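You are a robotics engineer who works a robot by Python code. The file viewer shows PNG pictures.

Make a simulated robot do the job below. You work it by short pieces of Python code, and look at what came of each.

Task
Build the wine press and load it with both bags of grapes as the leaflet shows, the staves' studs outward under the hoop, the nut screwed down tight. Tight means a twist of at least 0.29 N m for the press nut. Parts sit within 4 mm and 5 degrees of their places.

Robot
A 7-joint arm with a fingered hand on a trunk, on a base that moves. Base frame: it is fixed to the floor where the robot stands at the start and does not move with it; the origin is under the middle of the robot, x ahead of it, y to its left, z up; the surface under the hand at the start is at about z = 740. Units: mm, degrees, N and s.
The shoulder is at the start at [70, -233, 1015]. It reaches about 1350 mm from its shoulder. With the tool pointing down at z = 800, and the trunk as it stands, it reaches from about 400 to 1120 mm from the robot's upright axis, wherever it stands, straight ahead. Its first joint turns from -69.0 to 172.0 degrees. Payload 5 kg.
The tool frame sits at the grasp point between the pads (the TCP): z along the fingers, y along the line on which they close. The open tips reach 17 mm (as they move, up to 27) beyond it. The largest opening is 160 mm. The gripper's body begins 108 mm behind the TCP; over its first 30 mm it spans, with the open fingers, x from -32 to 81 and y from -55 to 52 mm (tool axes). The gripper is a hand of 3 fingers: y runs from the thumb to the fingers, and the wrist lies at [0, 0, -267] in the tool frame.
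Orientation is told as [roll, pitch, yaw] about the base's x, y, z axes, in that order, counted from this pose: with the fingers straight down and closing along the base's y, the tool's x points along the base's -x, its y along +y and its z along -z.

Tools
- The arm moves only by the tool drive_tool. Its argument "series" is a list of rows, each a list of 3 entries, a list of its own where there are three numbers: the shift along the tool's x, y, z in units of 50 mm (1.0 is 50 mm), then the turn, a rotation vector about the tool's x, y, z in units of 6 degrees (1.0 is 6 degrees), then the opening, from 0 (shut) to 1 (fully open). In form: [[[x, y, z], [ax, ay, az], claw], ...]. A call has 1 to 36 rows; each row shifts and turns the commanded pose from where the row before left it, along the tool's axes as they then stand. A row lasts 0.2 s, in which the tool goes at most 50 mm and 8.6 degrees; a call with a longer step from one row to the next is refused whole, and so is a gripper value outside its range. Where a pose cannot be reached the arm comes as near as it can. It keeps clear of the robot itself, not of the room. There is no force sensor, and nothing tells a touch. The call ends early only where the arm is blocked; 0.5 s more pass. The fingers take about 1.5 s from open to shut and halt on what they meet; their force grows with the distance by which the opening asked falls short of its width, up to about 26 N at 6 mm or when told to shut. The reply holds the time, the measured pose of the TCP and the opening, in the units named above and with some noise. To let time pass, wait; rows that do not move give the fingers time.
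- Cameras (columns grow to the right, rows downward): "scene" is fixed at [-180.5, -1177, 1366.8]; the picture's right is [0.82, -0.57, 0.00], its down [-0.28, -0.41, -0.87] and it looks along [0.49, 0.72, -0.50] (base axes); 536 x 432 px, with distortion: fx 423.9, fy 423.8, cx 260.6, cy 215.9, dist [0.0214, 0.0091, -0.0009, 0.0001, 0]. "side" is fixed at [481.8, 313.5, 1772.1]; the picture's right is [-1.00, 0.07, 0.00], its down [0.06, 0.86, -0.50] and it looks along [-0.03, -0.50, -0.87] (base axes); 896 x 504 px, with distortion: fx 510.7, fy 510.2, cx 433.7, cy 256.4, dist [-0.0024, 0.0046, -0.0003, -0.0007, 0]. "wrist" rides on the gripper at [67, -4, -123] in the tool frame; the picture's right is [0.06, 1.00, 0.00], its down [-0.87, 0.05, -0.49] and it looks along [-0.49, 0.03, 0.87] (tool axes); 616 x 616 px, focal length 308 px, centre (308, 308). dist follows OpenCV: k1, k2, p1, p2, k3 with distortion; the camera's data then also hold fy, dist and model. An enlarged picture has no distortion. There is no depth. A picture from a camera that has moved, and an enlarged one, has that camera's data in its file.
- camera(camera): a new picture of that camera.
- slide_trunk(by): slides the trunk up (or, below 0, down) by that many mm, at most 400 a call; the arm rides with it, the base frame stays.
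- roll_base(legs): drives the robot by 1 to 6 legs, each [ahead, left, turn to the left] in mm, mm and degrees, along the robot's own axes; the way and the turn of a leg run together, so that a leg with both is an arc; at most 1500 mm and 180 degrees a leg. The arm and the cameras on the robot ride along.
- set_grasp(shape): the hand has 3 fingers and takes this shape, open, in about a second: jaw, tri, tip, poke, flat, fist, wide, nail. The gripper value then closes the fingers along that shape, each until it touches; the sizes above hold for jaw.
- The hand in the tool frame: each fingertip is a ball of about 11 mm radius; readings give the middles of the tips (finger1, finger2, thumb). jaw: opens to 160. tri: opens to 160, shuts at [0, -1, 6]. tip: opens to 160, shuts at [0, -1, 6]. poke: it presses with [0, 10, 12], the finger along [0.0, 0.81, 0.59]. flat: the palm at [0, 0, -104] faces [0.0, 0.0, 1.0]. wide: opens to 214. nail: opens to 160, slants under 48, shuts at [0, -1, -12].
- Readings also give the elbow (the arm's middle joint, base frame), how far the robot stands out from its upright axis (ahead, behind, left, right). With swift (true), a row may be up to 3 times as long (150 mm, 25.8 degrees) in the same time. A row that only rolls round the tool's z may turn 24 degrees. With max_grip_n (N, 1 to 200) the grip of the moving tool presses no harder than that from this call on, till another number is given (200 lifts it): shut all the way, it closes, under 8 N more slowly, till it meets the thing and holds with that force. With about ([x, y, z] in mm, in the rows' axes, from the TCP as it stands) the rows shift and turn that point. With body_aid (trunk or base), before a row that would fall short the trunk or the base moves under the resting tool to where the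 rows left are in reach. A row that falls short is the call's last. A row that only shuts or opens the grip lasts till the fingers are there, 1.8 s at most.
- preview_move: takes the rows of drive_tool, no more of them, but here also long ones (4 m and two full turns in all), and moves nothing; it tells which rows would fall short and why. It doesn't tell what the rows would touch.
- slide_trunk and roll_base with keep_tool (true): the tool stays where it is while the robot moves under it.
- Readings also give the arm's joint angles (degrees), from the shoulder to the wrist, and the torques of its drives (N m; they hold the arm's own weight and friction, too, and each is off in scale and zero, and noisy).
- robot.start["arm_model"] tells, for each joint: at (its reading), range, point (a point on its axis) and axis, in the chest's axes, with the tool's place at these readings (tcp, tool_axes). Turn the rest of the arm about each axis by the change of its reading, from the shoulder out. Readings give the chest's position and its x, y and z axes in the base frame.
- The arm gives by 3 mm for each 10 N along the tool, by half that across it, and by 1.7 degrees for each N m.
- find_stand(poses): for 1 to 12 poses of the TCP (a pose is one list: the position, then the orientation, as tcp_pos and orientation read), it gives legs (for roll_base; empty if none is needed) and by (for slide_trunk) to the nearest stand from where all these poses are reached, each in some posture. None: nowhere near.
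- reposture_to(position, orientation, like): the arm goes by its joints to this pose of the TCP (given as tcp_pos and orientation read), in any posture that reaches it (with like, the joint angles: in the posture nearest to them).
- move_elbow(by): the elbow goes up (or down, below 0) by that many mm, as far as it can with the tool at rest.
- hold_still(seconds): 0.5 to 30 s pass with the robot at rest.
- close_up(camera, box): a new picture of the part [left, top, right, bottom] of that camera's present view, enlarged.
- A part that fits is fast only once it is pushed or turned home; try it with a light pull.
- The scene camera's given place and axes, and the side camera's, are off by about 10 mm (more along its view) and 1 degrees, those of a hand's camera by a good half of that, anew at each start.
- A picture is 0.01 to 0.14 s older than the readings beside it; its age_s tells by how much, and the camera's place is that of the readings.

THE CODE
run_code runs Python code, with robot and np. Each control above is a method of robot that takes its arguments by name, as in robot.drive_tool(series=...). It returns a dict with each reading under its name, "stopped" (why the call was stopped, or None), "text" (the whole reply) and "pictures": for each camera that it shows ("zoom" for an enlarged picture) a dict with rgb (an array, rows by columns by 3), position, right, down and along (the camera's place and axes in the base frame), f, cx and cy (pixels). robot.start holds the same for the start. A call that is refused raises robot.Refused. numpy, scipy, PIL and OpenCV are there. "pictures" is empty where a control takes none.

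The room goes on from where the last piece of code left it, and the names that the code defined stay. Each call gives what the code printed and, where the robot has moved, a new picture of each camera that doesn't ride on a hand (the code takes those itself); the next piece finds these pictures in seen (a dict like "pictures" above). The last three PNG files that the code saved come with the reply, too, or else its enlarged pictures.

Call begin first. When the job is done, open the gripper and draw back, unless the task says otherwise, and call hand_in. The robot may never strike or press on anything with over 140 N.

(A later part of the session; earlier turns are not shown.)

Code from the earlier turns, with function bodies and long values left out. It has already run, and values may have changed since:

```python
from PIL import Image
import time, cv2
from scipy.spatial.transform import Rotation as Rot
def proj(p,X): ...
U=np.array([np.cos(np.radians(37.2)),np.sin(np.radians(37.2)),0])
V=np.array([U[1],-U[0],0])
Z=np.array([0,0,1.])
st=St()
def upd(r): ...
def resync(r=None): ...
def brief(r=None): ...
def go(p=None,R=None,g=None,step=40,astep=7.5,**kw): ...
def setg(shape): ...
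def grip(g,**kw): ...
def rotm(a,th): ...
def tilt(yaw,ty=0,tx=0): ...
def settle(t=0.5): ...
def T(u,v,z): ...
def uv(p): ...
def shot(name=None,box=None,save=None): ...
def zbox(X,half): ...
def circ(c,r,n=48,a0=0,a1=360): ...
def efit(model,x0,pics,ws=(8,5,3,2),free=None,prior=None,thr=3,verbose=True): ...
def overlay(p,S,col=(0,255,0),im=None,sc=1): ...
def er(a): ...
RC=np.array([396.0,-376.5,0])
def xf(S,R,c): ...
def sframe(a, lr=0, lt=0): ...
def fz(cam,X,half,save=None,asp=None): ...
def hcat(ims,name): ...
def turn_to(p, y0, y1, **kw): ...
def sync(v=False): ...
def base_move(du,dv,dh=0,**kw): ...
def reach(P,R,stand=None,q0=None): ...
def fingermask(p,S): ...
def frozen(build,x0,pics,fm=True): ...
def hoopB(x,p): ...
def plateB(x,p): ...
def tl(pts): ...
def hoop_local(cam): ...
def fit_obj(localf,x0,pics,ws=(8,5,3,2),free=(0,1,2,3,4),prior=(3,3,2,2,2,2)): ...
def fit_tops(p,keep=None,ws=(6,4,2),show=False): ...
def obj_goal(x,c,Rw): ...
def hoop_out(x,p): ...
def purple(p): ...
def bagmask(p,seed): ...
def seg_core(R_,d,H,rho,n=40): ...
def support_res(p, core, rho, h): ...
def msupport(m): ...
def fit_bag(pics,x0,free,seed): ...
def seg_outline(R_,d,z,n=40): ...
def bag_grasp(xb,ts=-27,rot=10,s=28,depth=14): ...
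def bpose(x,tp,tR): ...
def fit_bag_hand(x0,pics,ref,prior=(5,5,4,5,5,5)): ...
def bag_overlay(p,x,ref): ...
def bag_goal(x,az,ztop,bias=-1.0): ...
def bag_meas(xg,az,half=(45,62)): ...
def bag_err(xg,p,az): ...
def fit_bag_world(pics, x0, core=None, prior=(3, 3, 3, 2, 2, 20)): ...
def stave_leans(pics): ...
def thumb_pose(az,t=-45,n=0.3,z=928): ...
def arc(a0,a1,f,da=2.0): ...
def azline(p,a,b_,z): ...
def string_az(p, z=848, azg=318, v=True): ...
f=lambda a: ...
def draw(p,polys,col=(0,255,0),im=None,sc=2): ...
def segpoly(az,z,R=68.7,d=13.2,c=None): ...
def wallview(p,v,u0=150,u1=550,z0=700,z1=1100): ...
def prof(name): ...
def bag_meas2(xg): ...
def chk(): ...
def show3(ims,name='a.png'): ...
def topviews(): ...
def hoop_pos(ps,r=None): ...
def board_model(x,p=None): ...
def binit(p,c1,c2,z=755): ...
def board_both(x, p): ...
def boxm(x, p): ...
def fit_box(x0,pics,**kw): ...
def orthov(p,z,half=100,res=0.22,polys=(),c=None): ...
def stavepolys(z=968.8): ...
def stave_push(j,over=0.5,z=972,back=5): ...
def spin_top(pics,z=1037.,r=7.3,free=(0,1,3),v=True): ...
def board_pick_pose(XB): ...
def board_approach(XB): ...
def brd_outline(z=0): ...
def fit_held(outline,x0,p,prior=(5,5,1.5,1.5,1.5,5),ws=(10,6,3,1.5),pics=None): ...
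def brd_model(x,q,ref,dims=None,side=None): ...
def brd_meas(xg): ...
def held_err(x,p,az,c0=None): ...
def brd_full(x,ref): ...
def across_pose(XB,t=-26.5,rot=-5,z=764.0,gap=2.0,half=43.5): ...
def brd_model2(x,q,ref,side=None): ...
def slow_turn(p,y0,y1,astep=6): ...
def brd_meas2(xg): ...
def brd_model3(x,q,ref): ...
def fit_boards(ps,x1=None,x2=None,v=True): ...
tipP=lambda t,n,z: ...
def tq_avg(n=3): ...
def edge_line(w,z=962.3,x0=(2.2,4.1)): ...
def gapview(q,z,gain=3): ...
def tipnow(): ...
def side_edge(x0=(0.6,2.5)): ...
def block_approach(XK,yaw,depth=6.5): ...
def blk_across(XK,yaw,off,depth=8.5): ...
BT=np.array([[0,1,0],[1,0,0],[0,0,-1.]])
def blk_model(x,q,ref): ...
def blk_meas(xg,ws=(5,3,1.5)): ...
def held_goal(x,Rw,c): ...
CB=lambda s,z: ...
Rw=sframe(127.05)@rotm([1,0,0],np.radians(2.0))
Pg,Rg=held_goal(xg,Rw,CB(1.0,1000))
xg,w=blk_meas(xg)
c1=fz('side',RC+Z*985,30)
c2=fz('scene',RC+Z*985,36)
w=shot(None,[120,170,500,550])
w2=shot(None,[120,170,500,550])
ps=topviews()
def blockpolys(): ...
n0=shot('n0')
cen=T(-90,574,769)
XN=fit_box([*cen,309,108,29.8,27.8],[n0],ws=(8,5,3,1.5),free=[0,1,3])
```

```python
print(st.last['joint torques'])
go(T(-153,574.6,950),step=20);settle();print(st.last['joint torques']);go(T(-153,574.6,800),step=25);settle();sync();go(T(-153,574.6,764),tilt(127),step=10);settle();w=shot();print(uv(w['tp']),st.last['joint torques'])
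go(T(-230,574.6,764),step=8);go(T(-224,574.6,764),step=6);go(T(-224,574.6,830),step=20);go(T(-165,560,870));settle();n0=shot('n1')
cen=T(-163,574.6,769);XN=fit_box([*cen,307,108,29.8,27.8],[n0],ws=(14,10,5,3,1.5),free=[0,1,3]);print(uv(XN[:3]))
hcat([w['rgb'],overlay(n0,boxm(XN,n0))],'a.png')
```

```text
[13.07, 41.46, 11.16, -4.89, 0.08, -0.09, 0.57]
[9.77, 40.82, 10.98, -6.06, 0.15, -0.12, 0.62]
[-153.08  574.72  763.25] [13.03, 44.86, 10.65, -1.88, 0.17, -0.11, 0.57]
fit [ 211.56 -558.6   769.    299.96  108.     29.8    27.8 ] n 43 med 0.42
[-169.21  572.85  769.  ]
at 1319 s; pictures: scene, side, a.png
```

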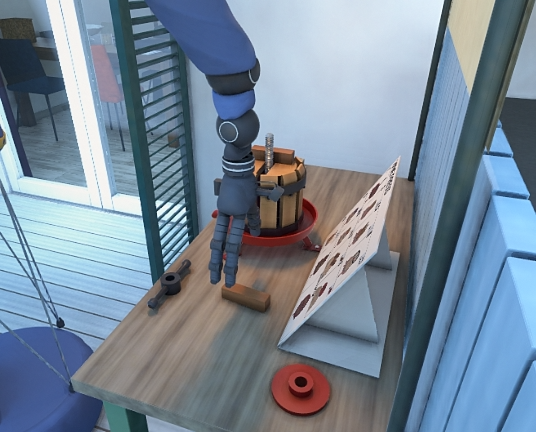

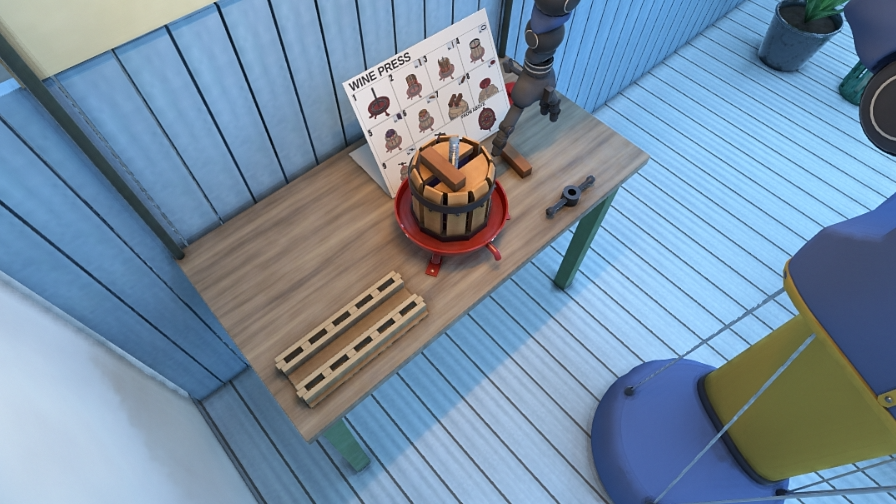

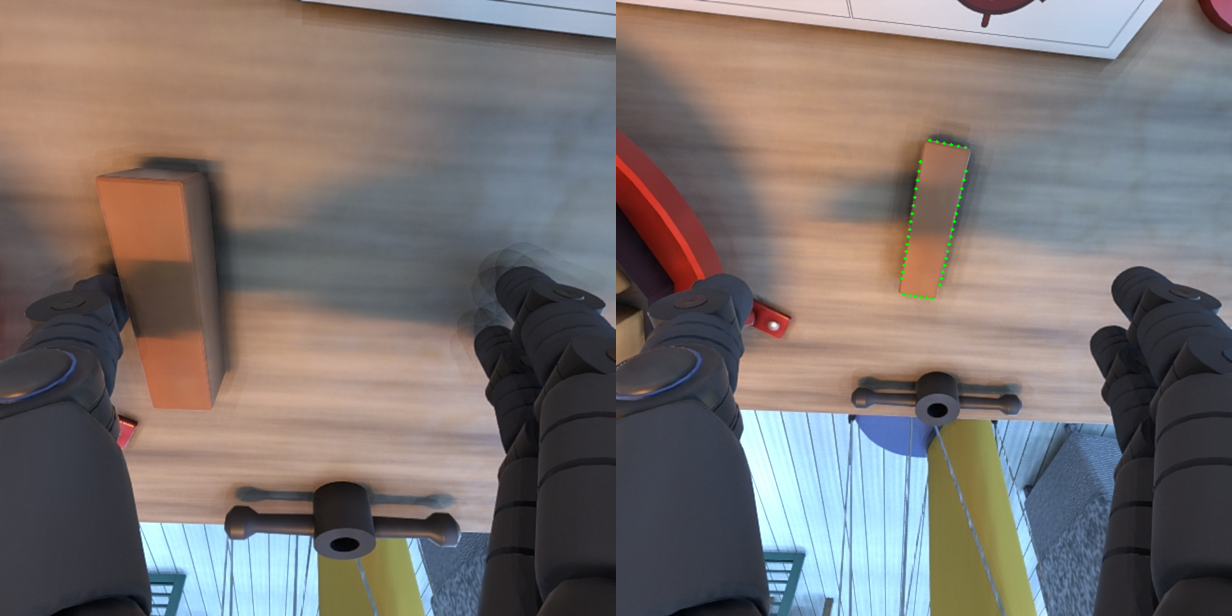

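```python
XN,w=blk_across(XN,XN[3]-180,26.5,depth=8.0)
Xn=fit_box(XN,[w],ws=(4,2,1.5),free=[0,1,2,3],prior=[3,3,3,2,3,3,3])
Rr=w['tR'].T@sframe(Xn[3]);xpre=np.r_[w['tR'].T@(Xn[:3]-w['tp']),np.degrees(Rot.from_matrix(Rr@BT.T).as_rotvec())];print(xpre)
dz=-2.3-xpre[2]
if abs(dz)>0.5: go(st.p+Z*np.clip(dz,-3,3));xpre[2]+=dz
grip(0.0,max_grip_n=14);settle(1.0);print(st.last['fingertips']);wa=shot(None,[120,170,500,550])
go(st.p+Z*6,step=3);go(st.p+Z*12,step=12);go(st.p-Z*10,step=12);go(st.p+Z*10,step=12);settle();print(st.last['fingertips'])
xg,w=blk_meas(xpre*[1,0,1,0,0,0],(10,8,5,3,1.5))
hcat([wa['rgb'],overlay(w,blk_model(xg,w,w))],'a.png');Image.fromarray(fz('scene',st.p,22)['rgb']).save('b.png')
```

```text
fit [ 211.58 -557.07  769.    299.5   108.     29.8    27.8 ] n 49 med 0.49
fit [ 212.03 -556.3   768.43  299.5   108.     29.8    27.8 ] n 54 med 0.27
at [-0.53  0.68  0.2 ] [13.46, 45.64, 9.91, -2.72, 0.22, -0.07, 0.56]
fit [ 211.27 -556.21  768.09  299.45  108.     29.8    27.8 ] n 51 med 0.24
[-26.1    0.41  -1.9    0.09   0.12   0.24]
[[15.4, 23.8, 5.9], [-15.0, 23.9, 6.3], [0.1, -23.1, 4.4]]
[[15.4, 23.8, 5.9], [-15.0, 23.9, 6.3], [0.1, -23.1, 4.4]]
Traceback (most recent call last):
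  File "code160", line 8, in <module>
    xg,w=blk_meas(xpre*[1,0,1,0,0,0],(10,8,5,3,1.5))
         ~~~~~~~~^^^^^^^^^^^^^^^^^^^^^^^^^^^^^^^^^^^
  File "code155", line 10, in blk_meas
    w=shot(None,[120,170,500,550]);return efit(lambda x,q:blk_model(x,q,w),xg,[w],ws=ws,prior=[4,4,2,2,4,4]),w
                                          ~~~~^^^^^^^^^^^^^^^^^^^^^^^^^^^^^^^^^^^^^^^^^^^^^^^^^^^^^^^^^^^^^^
  File "code23", line 33, in efit
    s=least_squares(res,x[free],loss='cauchy',f_scale=max(0.6,w/4),diff_step=None,x_scale=1.0,max_nfev=20);x[free]=s.x
  File "code23", line 30, in res
    r=[((proj(p,model(z,p)[:,:3])-e[0])*e[1]).sum(1)[e[2]] for p,e in zip(pics,E)]
         ~~~~~~~~~~~~~~~~~~~~~~~~^~~~~
ValueError: operands could not be broadcast together with shapes (78,2) (58,2)
at 1330 s; pictures: scene, side, 2275_zoom.png, 2278_zoom.png, 2284_zoom.png
```

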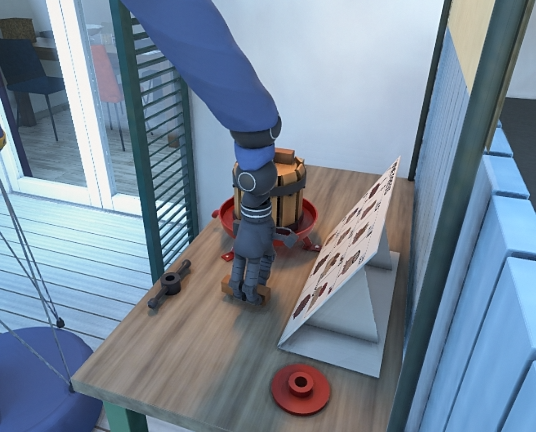

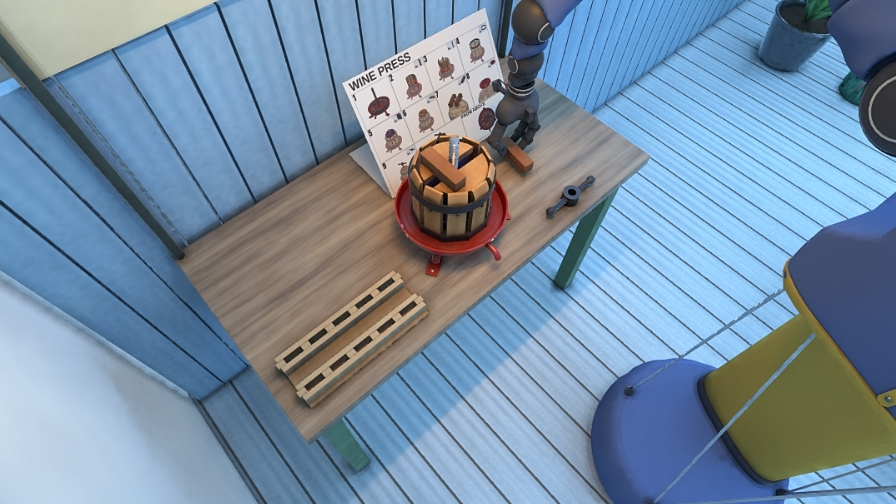

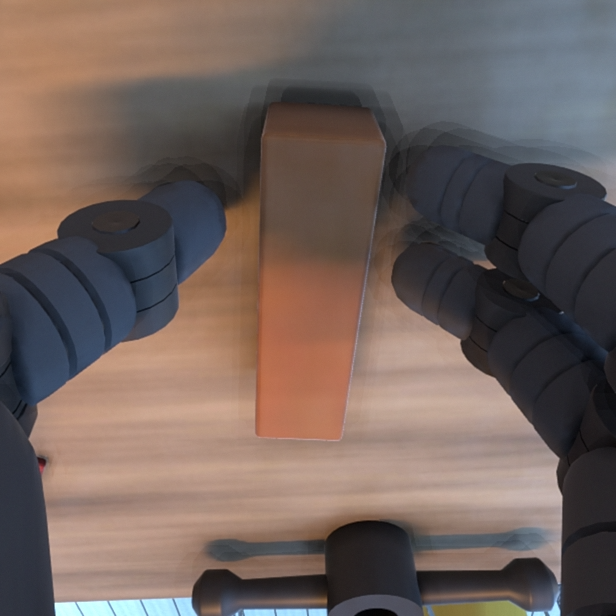

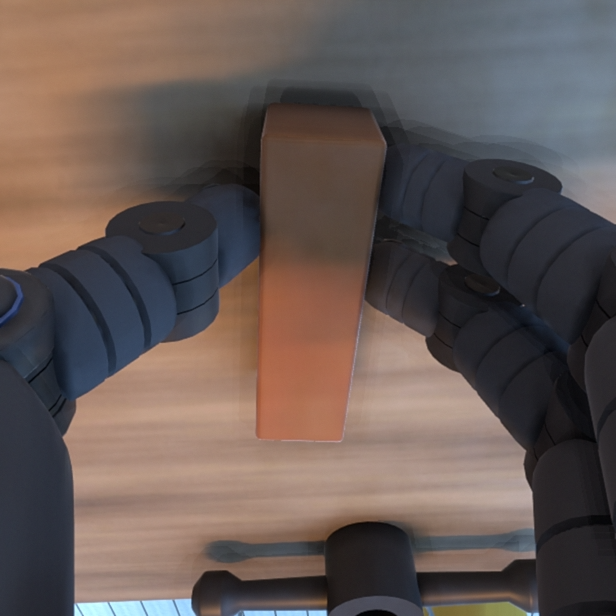

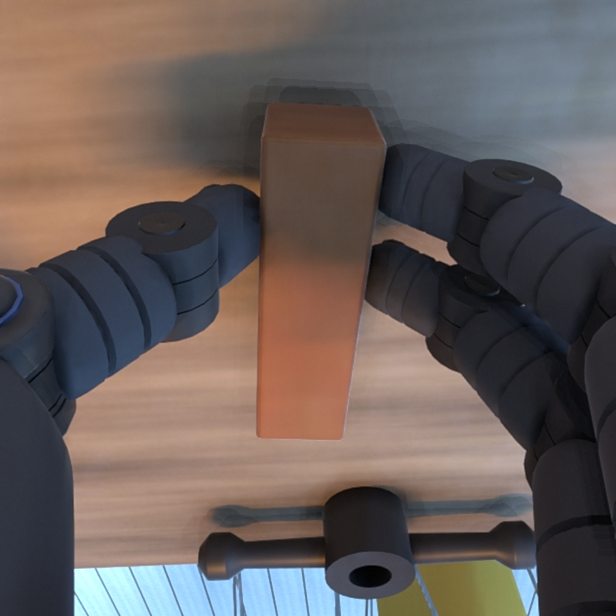

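```python
def blk_meas(xg,ws=(5,3,1.5)):
    w=shot(None,[120,170,500,550]);m=lambda x,q:blk_model(x,q,w)[:58]
    return efit(m,xg,[w],ws=ws,prior=[3,3,1,0.5,3,3]),w
xg,w=blk_meas([-26.1,0.6,-2,0,0.5,0.2])
go(st.p+Z*50,step=20);go(T(-165,590,1085),step=30);assert st.last['opening']>20
Rw=sframe(307.05)@rotm([1,0,0],np.radians(1.5))
Pg,Rg=held_goal(xg,Rw,CB(-1.1,1085));go(Pg,Rg,step=30);st.yaw=127;settle();sync();brief()
Pg,Rg=held_goal(xg,Rw,CB(-1.02,1060)+er(307.05)*1.0);go(Pg,Rg,step=20)
Pg,Rg=held_goal(xg,Rw,CB(-1.0,1003));go(Pg,Rg,step=12);settle();xg,w=blk_meas(xg);print(held_err(xg,w,307.05,CB(-1,0)),st.last['fingertips'],st.last['joint torques'])
c1=fz('side',RC+Z*985,30);c2=fz('scene',RC+Z*985,36)
show3([overlay(q,blk_model(xg,q,w)) for q in (w,c1,c2)])
```

```text
fit [-25.36   0.71  -3.39   0.2    0.56   0.28] n 62 med 0.47
t 1336.7 pos [ 384.8 -418.3 1082. ] ori [ -0.1   1.  127. ] open 26.6 q [-10.8 131.1 -12.6 114.6 -49.6  24.9 -78.9] stopped None
fit [-25.14   0.27  -3.64   0.26   1.96  -0.02] n 61 med 0.25
(array([  -0.78,   -1.22, 1002.92]), array([ 2.8 , -0.09,  0.43])) [[15.1, 23.2, 5.9], [-14.9, 22.3, 5.1], [-0.7, -24.0, 3.7]] [27.52, 33.91, 10.72, -8.17, 0.18, -0.1, 0.63]
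at 1340 s; pictures: scene, side, a.png, b.png
```

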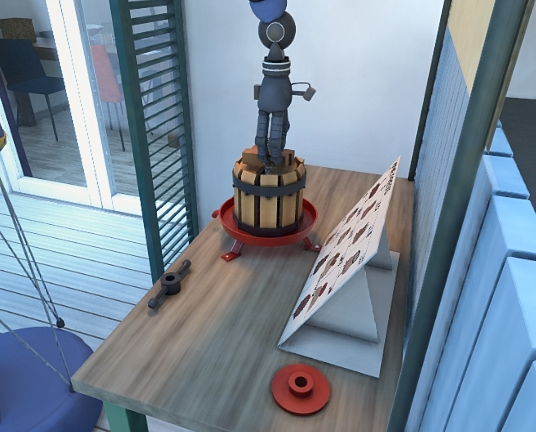

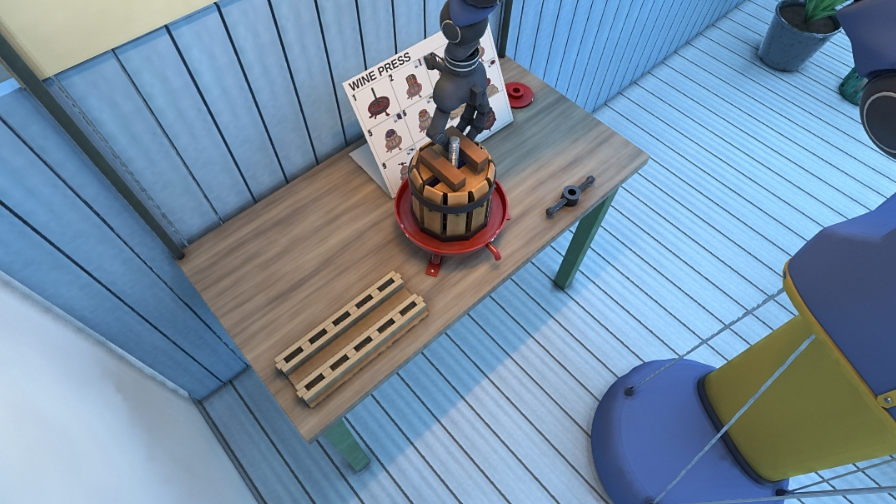

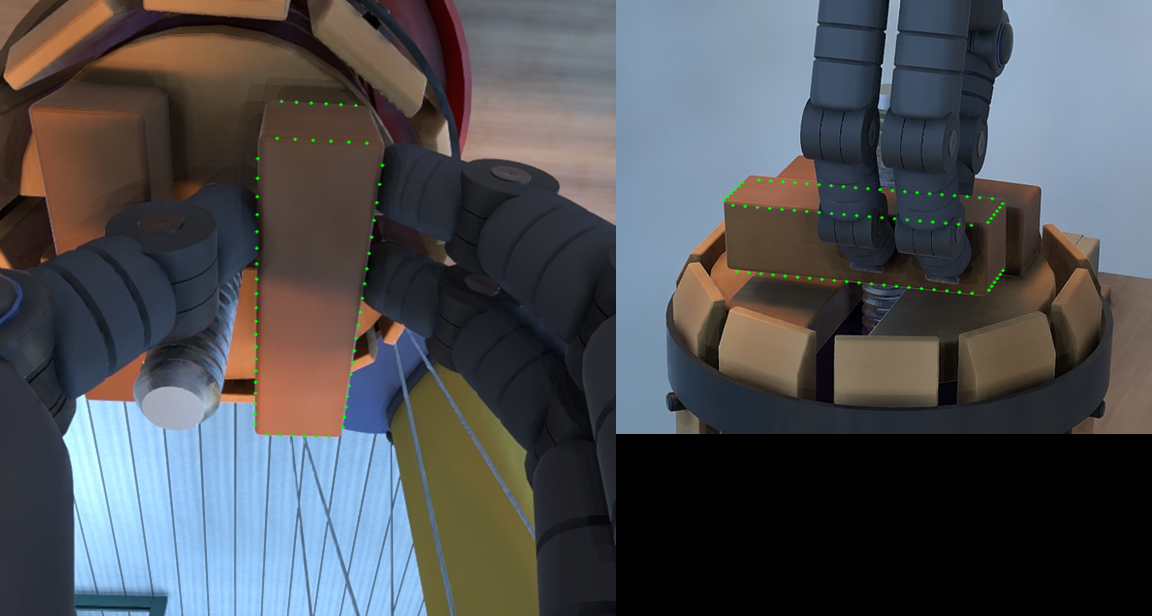

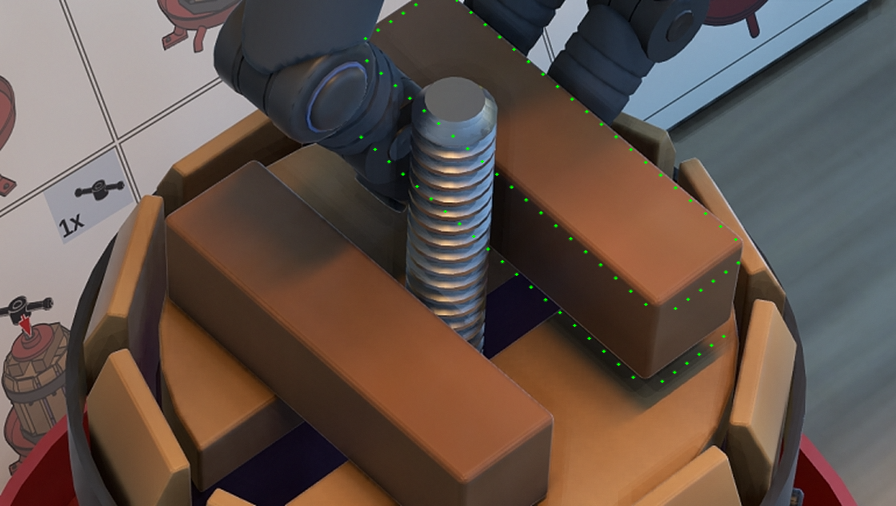

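```python
go(st.p-U*0.7+V*0.7-Z*8,step=4);go(st.p-Z*4,step=2);settle();w=shot(None,[120,170,500,550]);print(held_err(xg,w,307.05,CB(-1,0)),st.last['joint torques'],[(w['tp']+w['tR']@q)[2].round(1) for q in st.last['fingertips']])
grip(0.212);settle(1.0);w2=shot(None,[120,170,500,550]);print(st.last['fingertips'])
go(st.p+Z*20,step=5);go(st.p+Z*70+V*5,step=20);go(np.r_[st.p[:2],1130],g=1.0);st.yaw=127
ps=topviews()
hcat([w['rgb'],w2['rgb']],'a.png')
hcat([orthov(q,988,polys=blockpolys()) for q in ps],'b.png')
hcat([orthov(q,944.8,polys=[circ(RC,92,73,0,365)]) for q in ps],'c.png')
spin_top([ps[0]],1039.5,r=7.1);spin_top([ps[1]],1039.5,r=7.1)
```

```text
(array([  0.87,   1.3 , 992.1 ]), array([ 2.82, -0.13,  0.46])) [25.99, 34.13, 10.8, -7.68, 0.24, -0.17, 0.59] [np.float64(983.3), np.float64(983.7), np.float64(985.0)]
[[15.7, 25.4, 6.3], [-14.5, 25.0, 6.3], [-0.4, -27.1, 4.9]]
spindle top uv [0.84 0.52] [1039.5     7.09]
spindle top uv [0.23 0.24] [1039.5     9.81]
at 1355 s; pictures: scene, side, a.png, b.png, c.png
```

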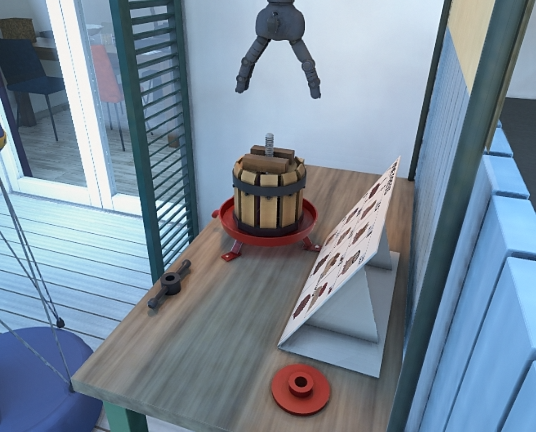

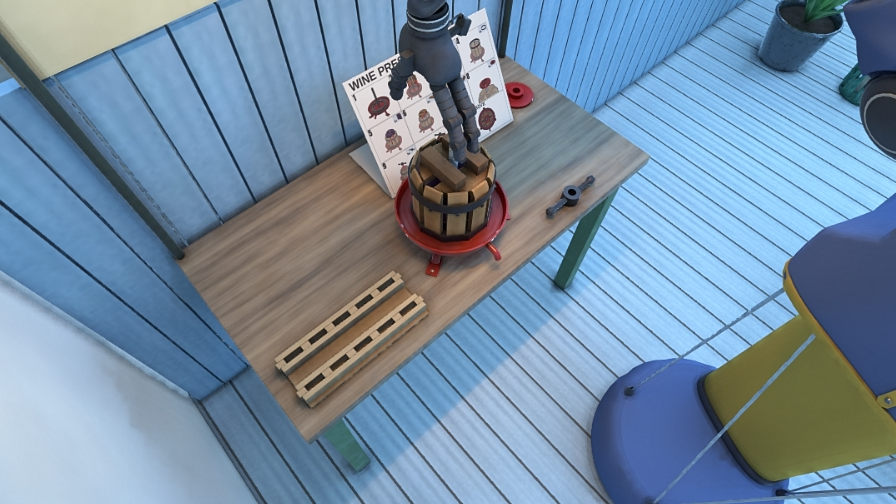

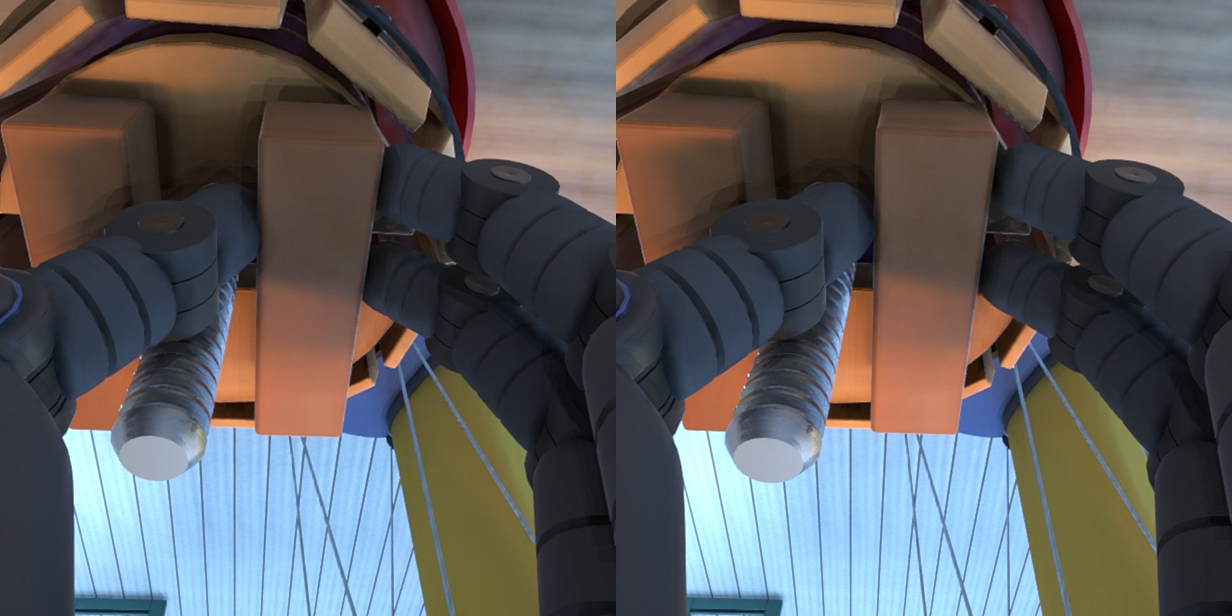

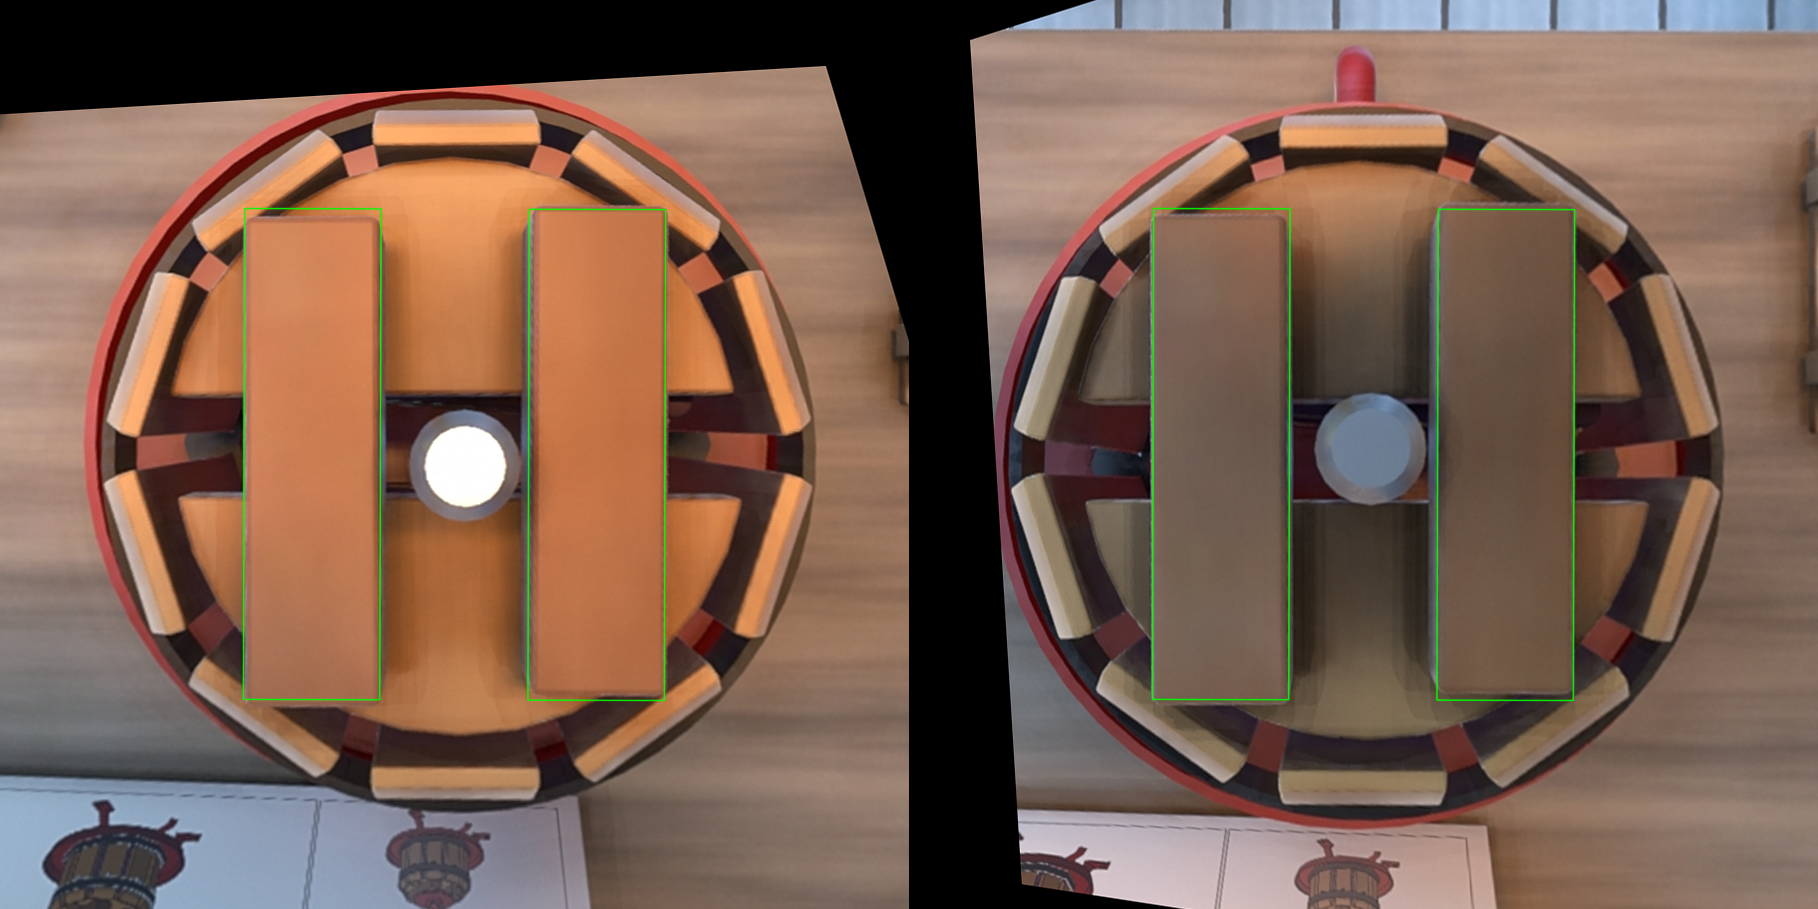

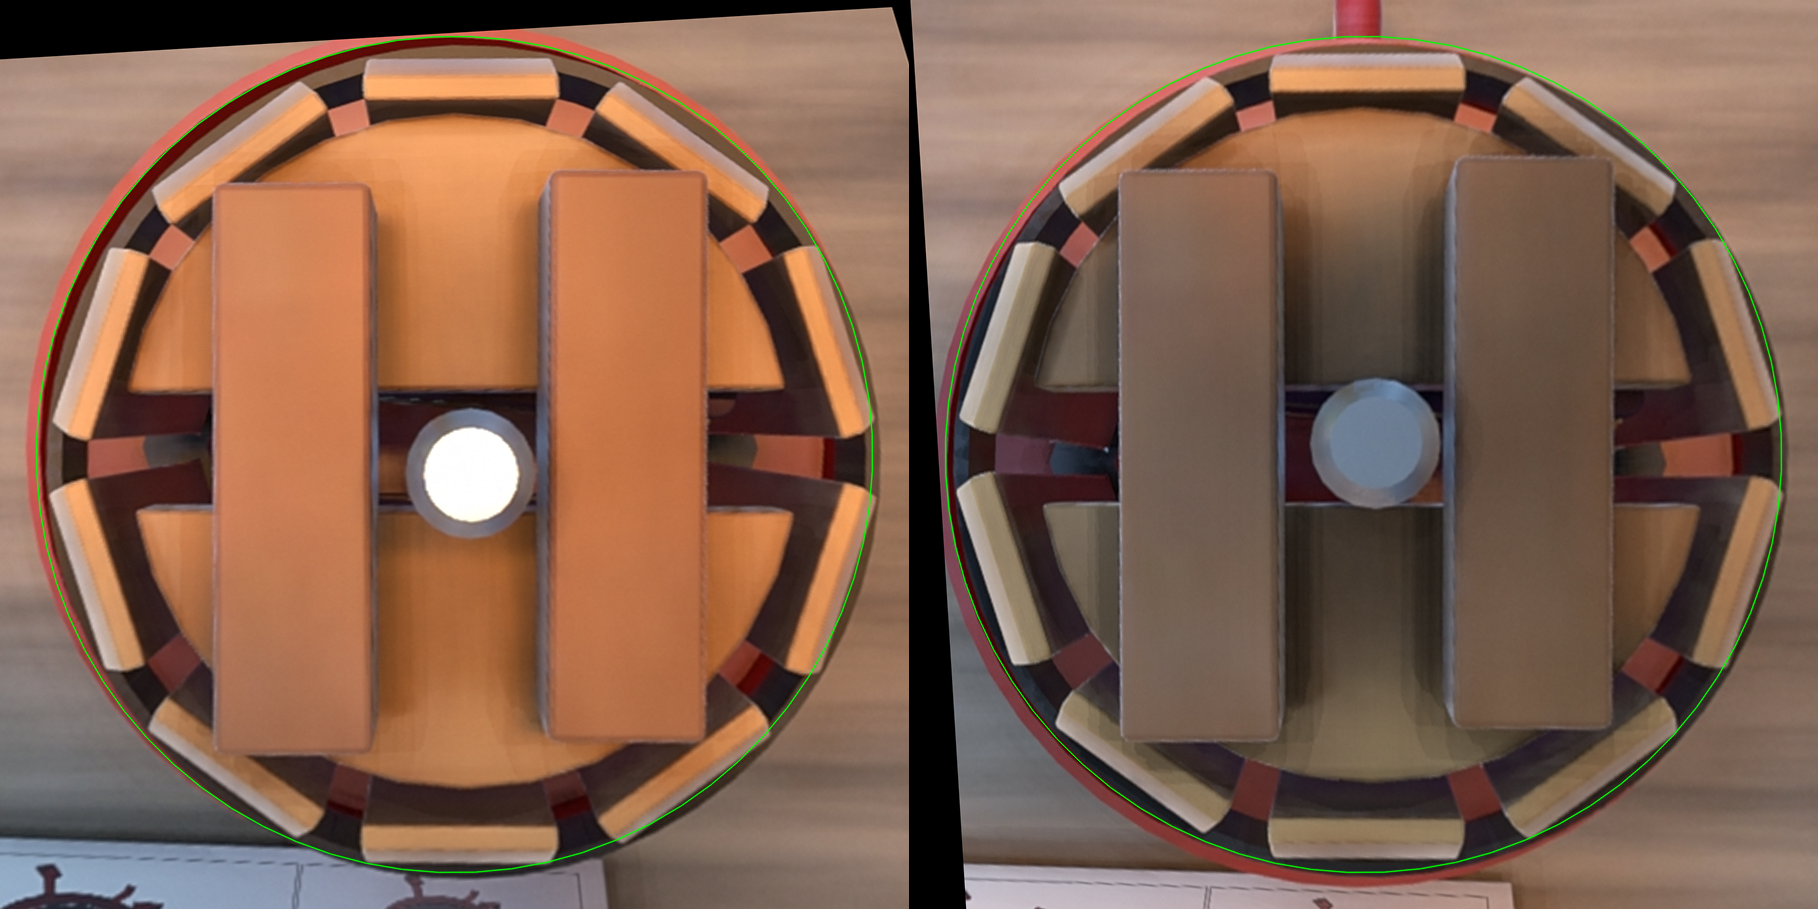

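```python
go(T(-250,520,1130));go(T(-250,520,860),tilt(37));settle();sync()
def prof2(name,half=18):
    p=fz('scene',st.p+Z*15,half);w=shot();r=0.22
    yy,zz=np.meshgrid(np.arange(-66,66,r),np.arange(-50,32,r));P=w['tp']+yy[...,None]*w['tR'][:,1]+zz[...,None]*w['tR'][:,2]
    m=proj(p,P.reshape(-1,3)).reshape(*yy.shape,2).astype(np.float32);im=cv2.remap(p['rgb'],m[...,0],m[...,1],cv2.INTER_CUBIC)
    for y in range(-60,61,20): cv2.line(im,(int((y+66)/r),0),(int((y+66)/r),im.shape[0]),(0,200,0),1)
    for z in range(-40,31,10): cv2.line(im,(0,int((z+50)/r)),(im.shape[1],int((z+50)/r)),(255,0,0) if z==0 else (0,200,0),1)
    cv2.putText(im,name,(5,30),0,1,(255,255,255),2);print(name,st.last['fingertips'],st.last['opening']);return im
ims=[]
grip(0.25);settle();ims.append(prof2('jaw.25',26))
for s,gs in (('nail',(0.30,0.25,0.18)),('tri',(0.25,)),('tip',(0.25,))):
    setg(s)
    for g in gs: grip(g);settle();ims.append(prof2(s+str(g),26))
Image.fromarray(np.vstack([np.hstack(ims[:3]),np.hstack(ims[3:])])).save('a.png')
```

```text
jaw.25 [[15.6, 29.8, 5.6], [-15.3, 30.5, 6.9], [0.2, -32.6, 5.2]] 38.8
nail0.3 [[14.5, 35.2, -12.4], [-15.0, 34.0, -12.0], [0.4, -35.8, -13.3]] 48.5
nail0.25 [[15.5, 30.5, -12.4], [-16.0, 29.9, -12.6], [0.1, -32.0, -12.1]] 40.3
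nail0.18 [[15.3, 25.2, -11.6], [-15.2, 24.9, -11.9], [-0.2, -26.4, -14.1]] 29.2
tri0.25 [[15.1, 30.1, 5.7], [-14.7, 31.5, 6.5], [0.6, -31.6, 5.2]] 40.0
tip0.25 [[15.0, 29.8, 6.3], [-15.1, 31.2, 6.3], [0.7, -31.2, 5.0]] 41.1
at 1381 s; pictures: scene, side, a.png
```

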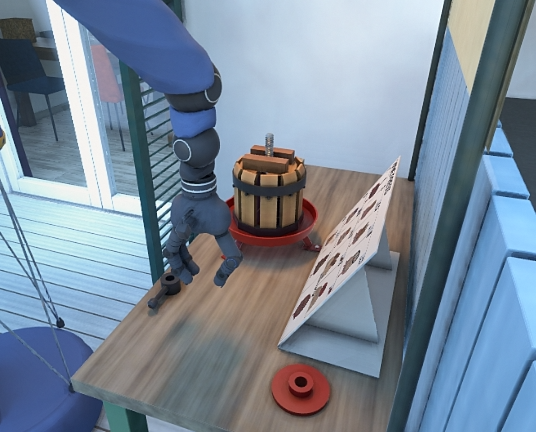

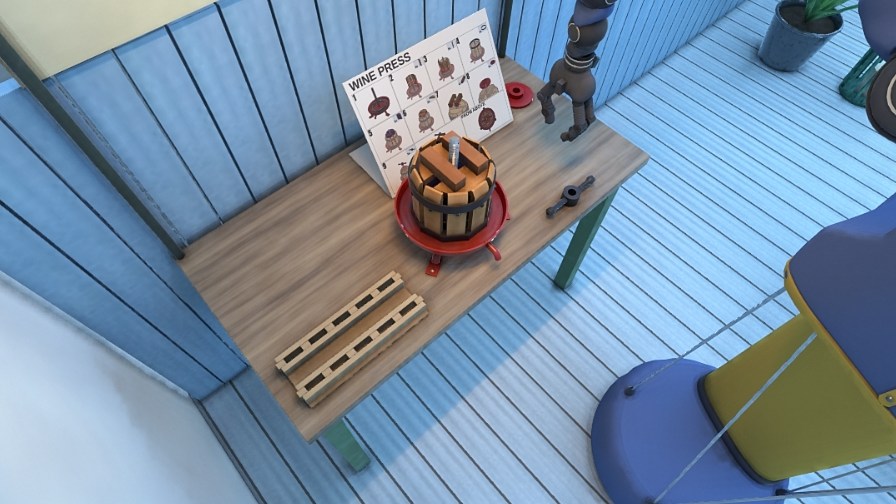

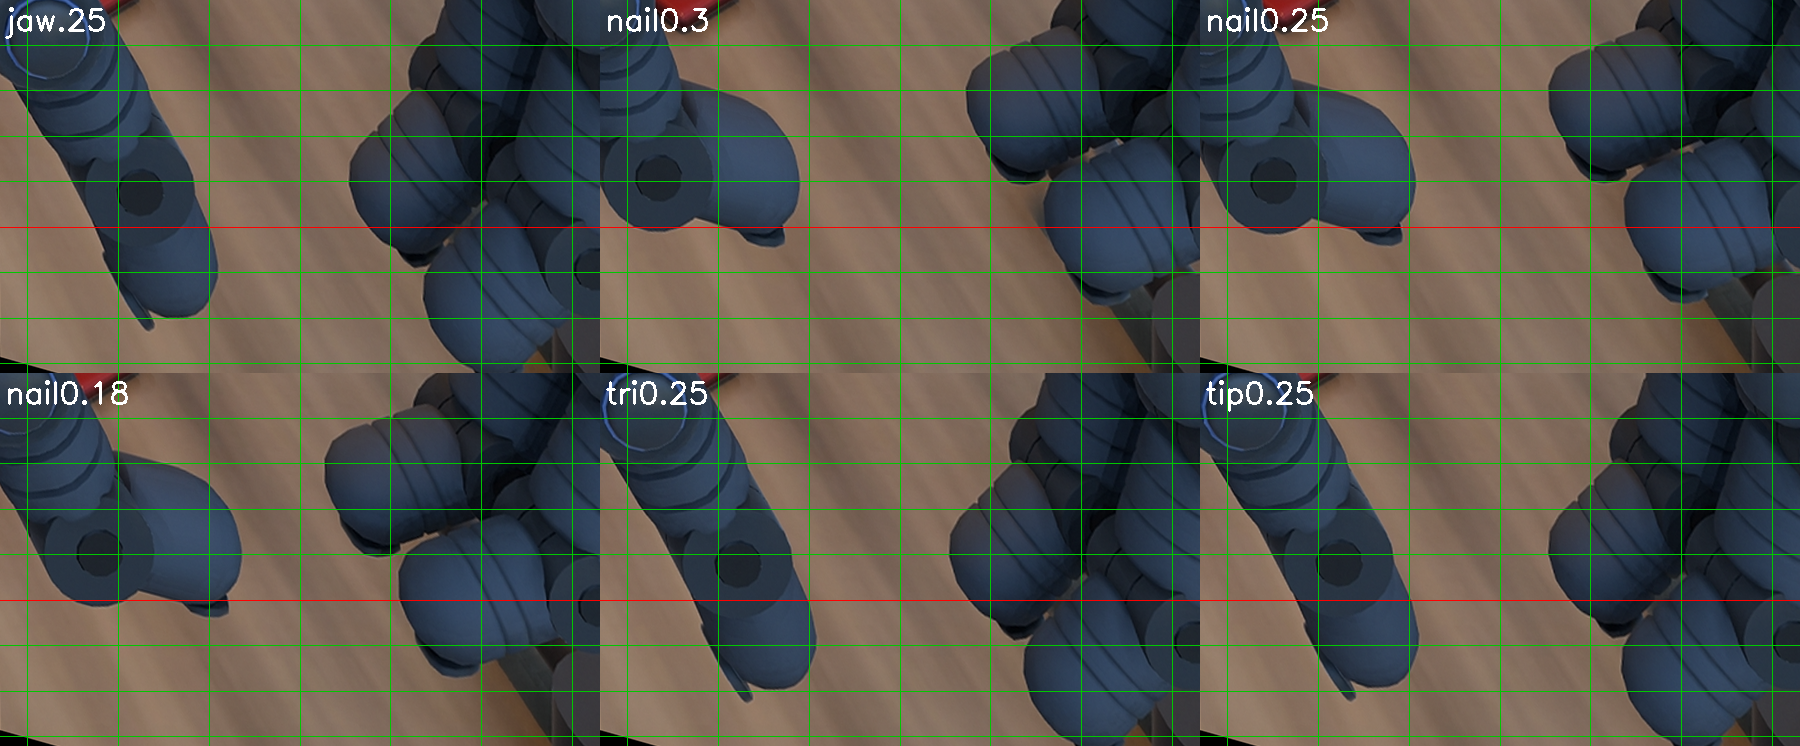

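```python
setg('jaw')
PC=np.array([169.8,-804.0,0])
for yaw in (37,-53,-8,82): print(yaw,reach(PC+Z*765,tilt(yaw),q0=np.r_[st.last['joint angles'][:6],30-yaw]))
grip(0.38)
go(T(-360,640,900));turn_to(PC+Z*860-U*15,37,-53);st.yaw=-53;settle();sync();pA=shot('pA',zbox(PC+Z*755,110));brief()
zc=fz('scene',PC+Z*755,30)
hcat([pA['rgb'],zc['rgb']],'a.png')
```

```text
37 (array([ 13., 107., -73.,  88., -31.,  18., -27.]), 40, 2, np.float64(0.0), array([ -75., -663., 1455.]))
-53 (array([ 13., 107., -73.,  88., -31.,  18.,  62.]), 40, 2, np.float64(0.0), array([ -77., -664., 1454.]))
-8 (array([ 13., 107., -73.,  88., -31.,  18.,  18.]), 40, 2, np.float64(0.0), array([ -75., -663., 1455.]))
82 (array([ 11., 107., -72.,  88., -30.,  19., -72.]), 40, 2, np.float64(0.0), array([ -71., -662., 1457.]))
t 1390.0 pos [ 156.3 -813.5  861.3] ori [  0.2  -0.3 -53.1] open 59.8 q [ 43.3 113.4 -82.4  92.  -52.4  15.1  52.6] stopped None
at 1390 s; pictures: scene, side, a.png
```

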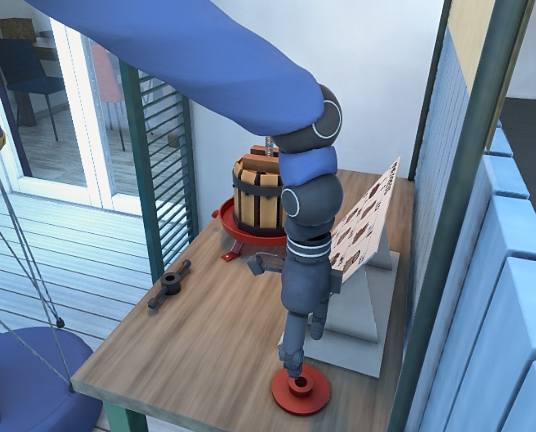

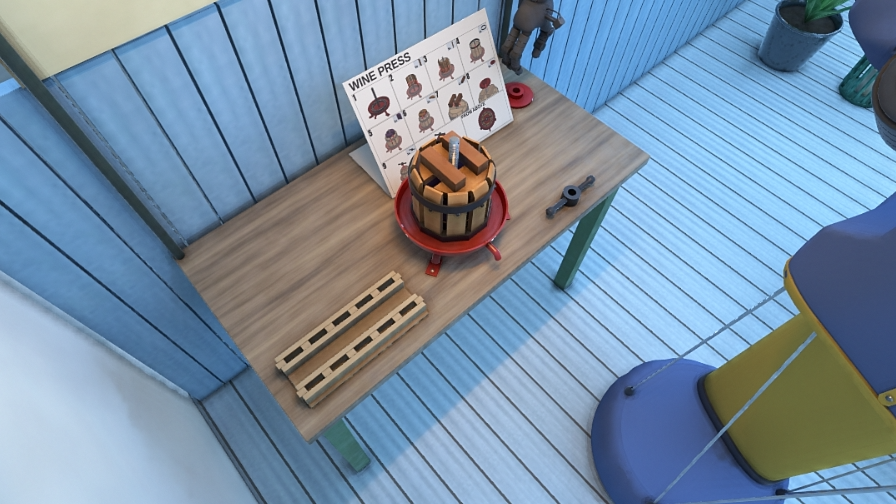

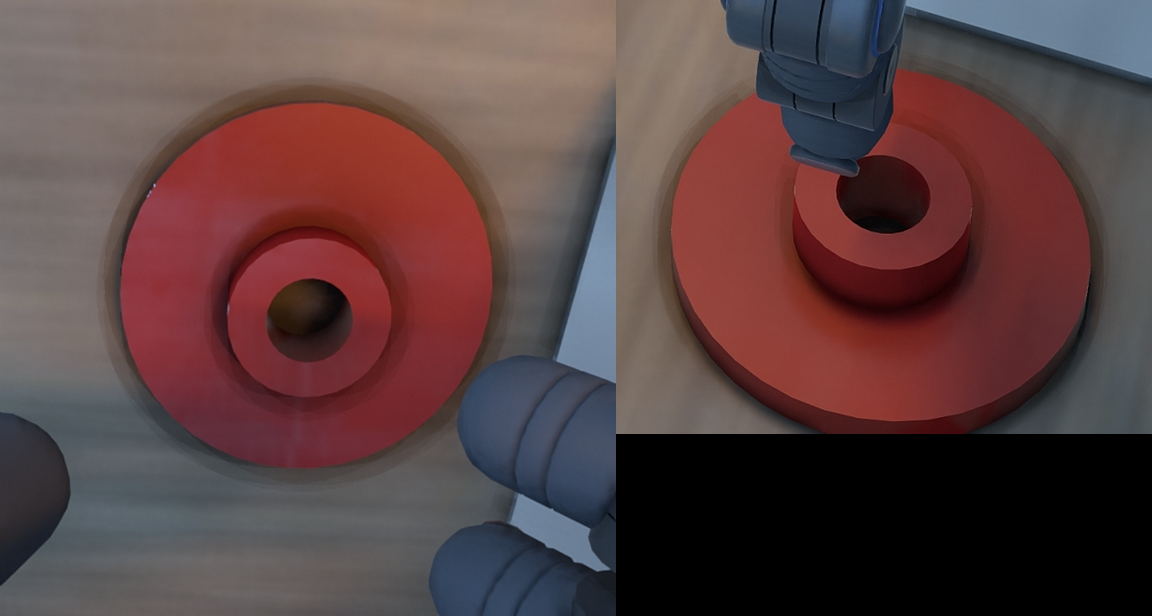

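```python
go(st.p-U*25);turn_to(PC+Z*850-U*30,-53,37);st.yaw=37;settle();pB=shot('pB',zbox(PC+Z*755,110))
go(PC+Z*800-U*5,step=20);settle();sync();pC=shot('pC',zbox(PC+Z*755,130));brief()
zc=fz('scene',PC+Z*755,34)
x0=[*PC[:2],50,748.5,21,762.3,10.7,741]
mdl=frozen(plateB,x0,[pA,pB,pC]);XP=efit(mdl,x0,[pA,pB,pC],ws=(8,5,3,1.5))
mdl2=frozen(plateB,XP,[zc],fm=False);XPs=efit(mdl2,XP,[zc],ws=(10,6,3,1.5),free=[0,1,2,4,5,6,7])
hcat([overlay(q,mdl(XP,q)) for q in (pB,pC)]+[overlay(zc,mdl2(XPs,zc))],'a.png')
```

```text
t 1395.8 pos [ 164.9 -807.   799.5] ori [ 0.1  0.  37. ] open 59.8 q [ 26.1 109.9 -78.   90.6 -39.4  17.  -31.3] stopped None
fit [ 168.87 -804.62   49.66  749.88   20.82  763.64   11.01  749.79] n 472 med 0.36
fit [ 168.29 -803.45   49.7   749.88   20.84  763.72   11.07  749.83] n 167 med 0.22
at 1396 s; pictures: scene, side, a.png
```

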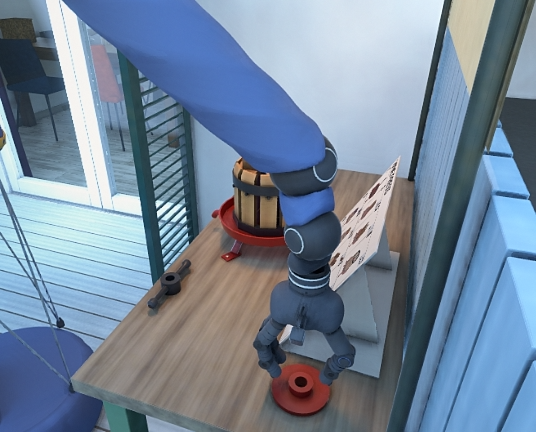

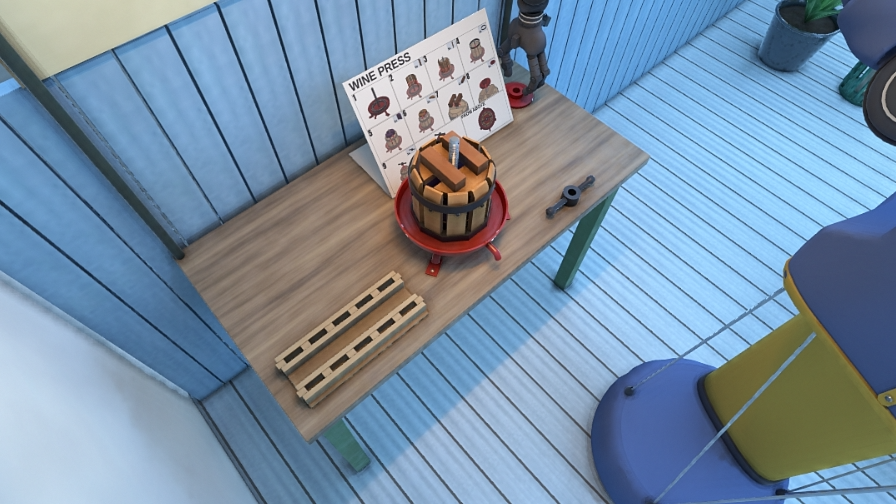

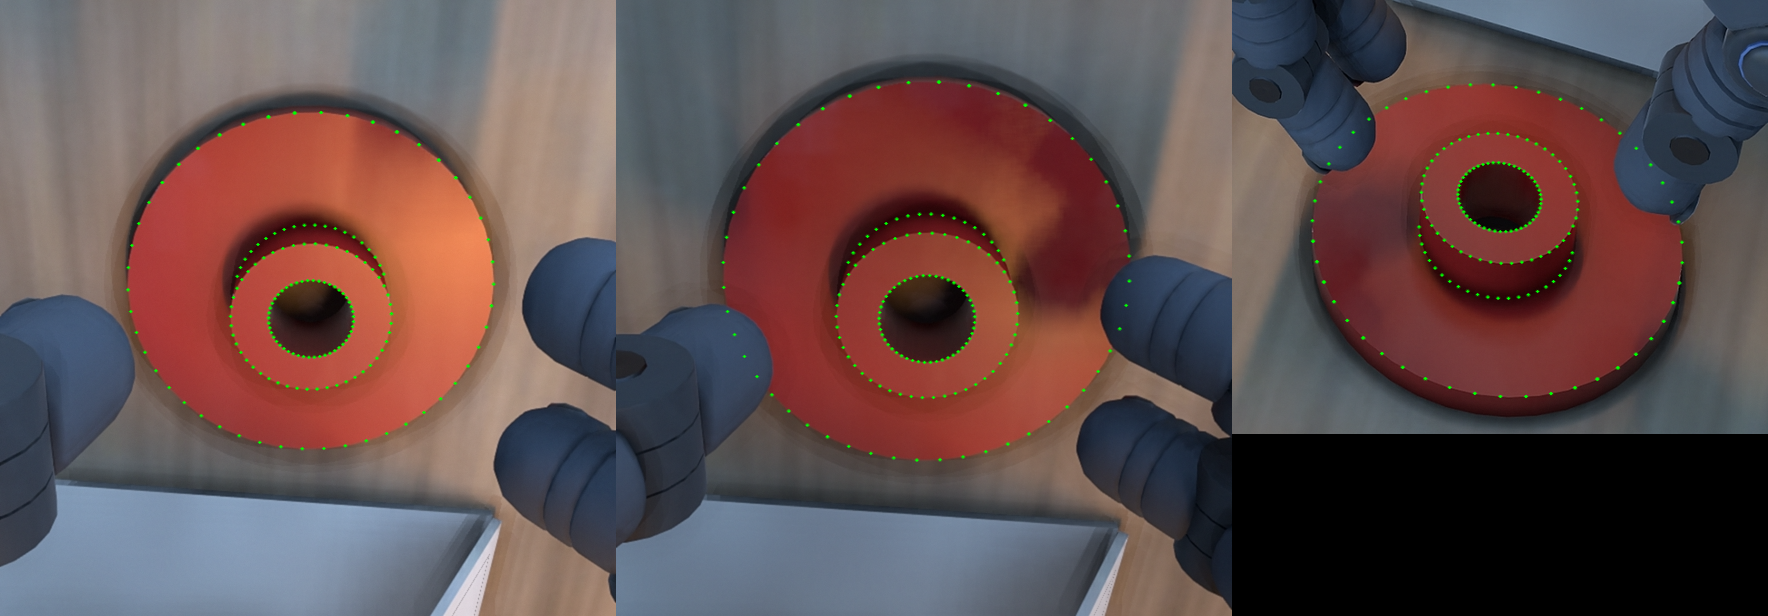

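```python
PC=np.r_[XP[:2],0];R_=tilt(37,0,-1.0);P_=PC-er(127)*1.8+Z*768
e=pC['tp']-st.p
go(P_+Z*20,R_,g=0.30);go(P_+Z*3-e*[.6,.6,0],step=5)
for k in range(7):
    go(st.p-Z*1.0);settle();w=shot();lag=w['tp'][2]-st.p[2];print((w['tp']-P_).round(2),round(lag,2),st.last['joint torques'][3:])
def plate_model(x,q,ref):
    R,c=bpose(x,ref['tp'],ref['tR'])
    S=[circ([0,0,0],11.0,36),circ([0,0,0],20.85,10,55,125+7),circ([0,0,0],20.85,10,240,300+6),circ([0,0,-13.8],49.7,16,35,145+7),circ([0,0,-13.8],49.7,10,245,295+5)]
    return xf(np.vstack(S),R,c)
def plate_meas(xg,ws=(6,3,1.5)):
    w=shot(None,[170,130,450,410]);return efit(lambda x,q:plate_model(x,q,w),xg,[w],ws=ws,free=[0,1,2,3,4],prior=[4,4,4,3,3,1]),w
xg,w=plate_meas([0,1.8,3,0,0,0],(10,6,3,1.5))
hcat([overlay(w,plate_model(xg,w,w)),fz('scene',st.p,20)['rgb']],'a.png')
```

```text
[0.6  0.58 1.89] -0.11 [-7.92, 0.19, -0.04, 0.57]
[ 0.51 -0.3   1.69] 0.69 [-8.11, 0.1, -0.08, 0.59]
[1.24 0.16 0.32] 0.32 [-7.55, 0.18, -0.02, 0.5]
[ 0.24 -0.63 -1.35] -0.35 [-6.99, 0.12, -0.15, 0.54]
[ 0.24 -0.63 -1.35] 0.65 [-6.84, 0.22, -0.04, 0.54]
[ 1.13 -0.36 -0.59] 2.41 [-6.92, 0.26, -0.07, 0.55]
[ 0.99 -0.22 -0.69] 3.31 [-7.39, 0.42, -0.38, 0.52]
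fit [-0.12  2.12  3.16  0.84  0.19  0.  ] n 84 med 0.24
at 1405 s; pictures: scene, side, a.png
```

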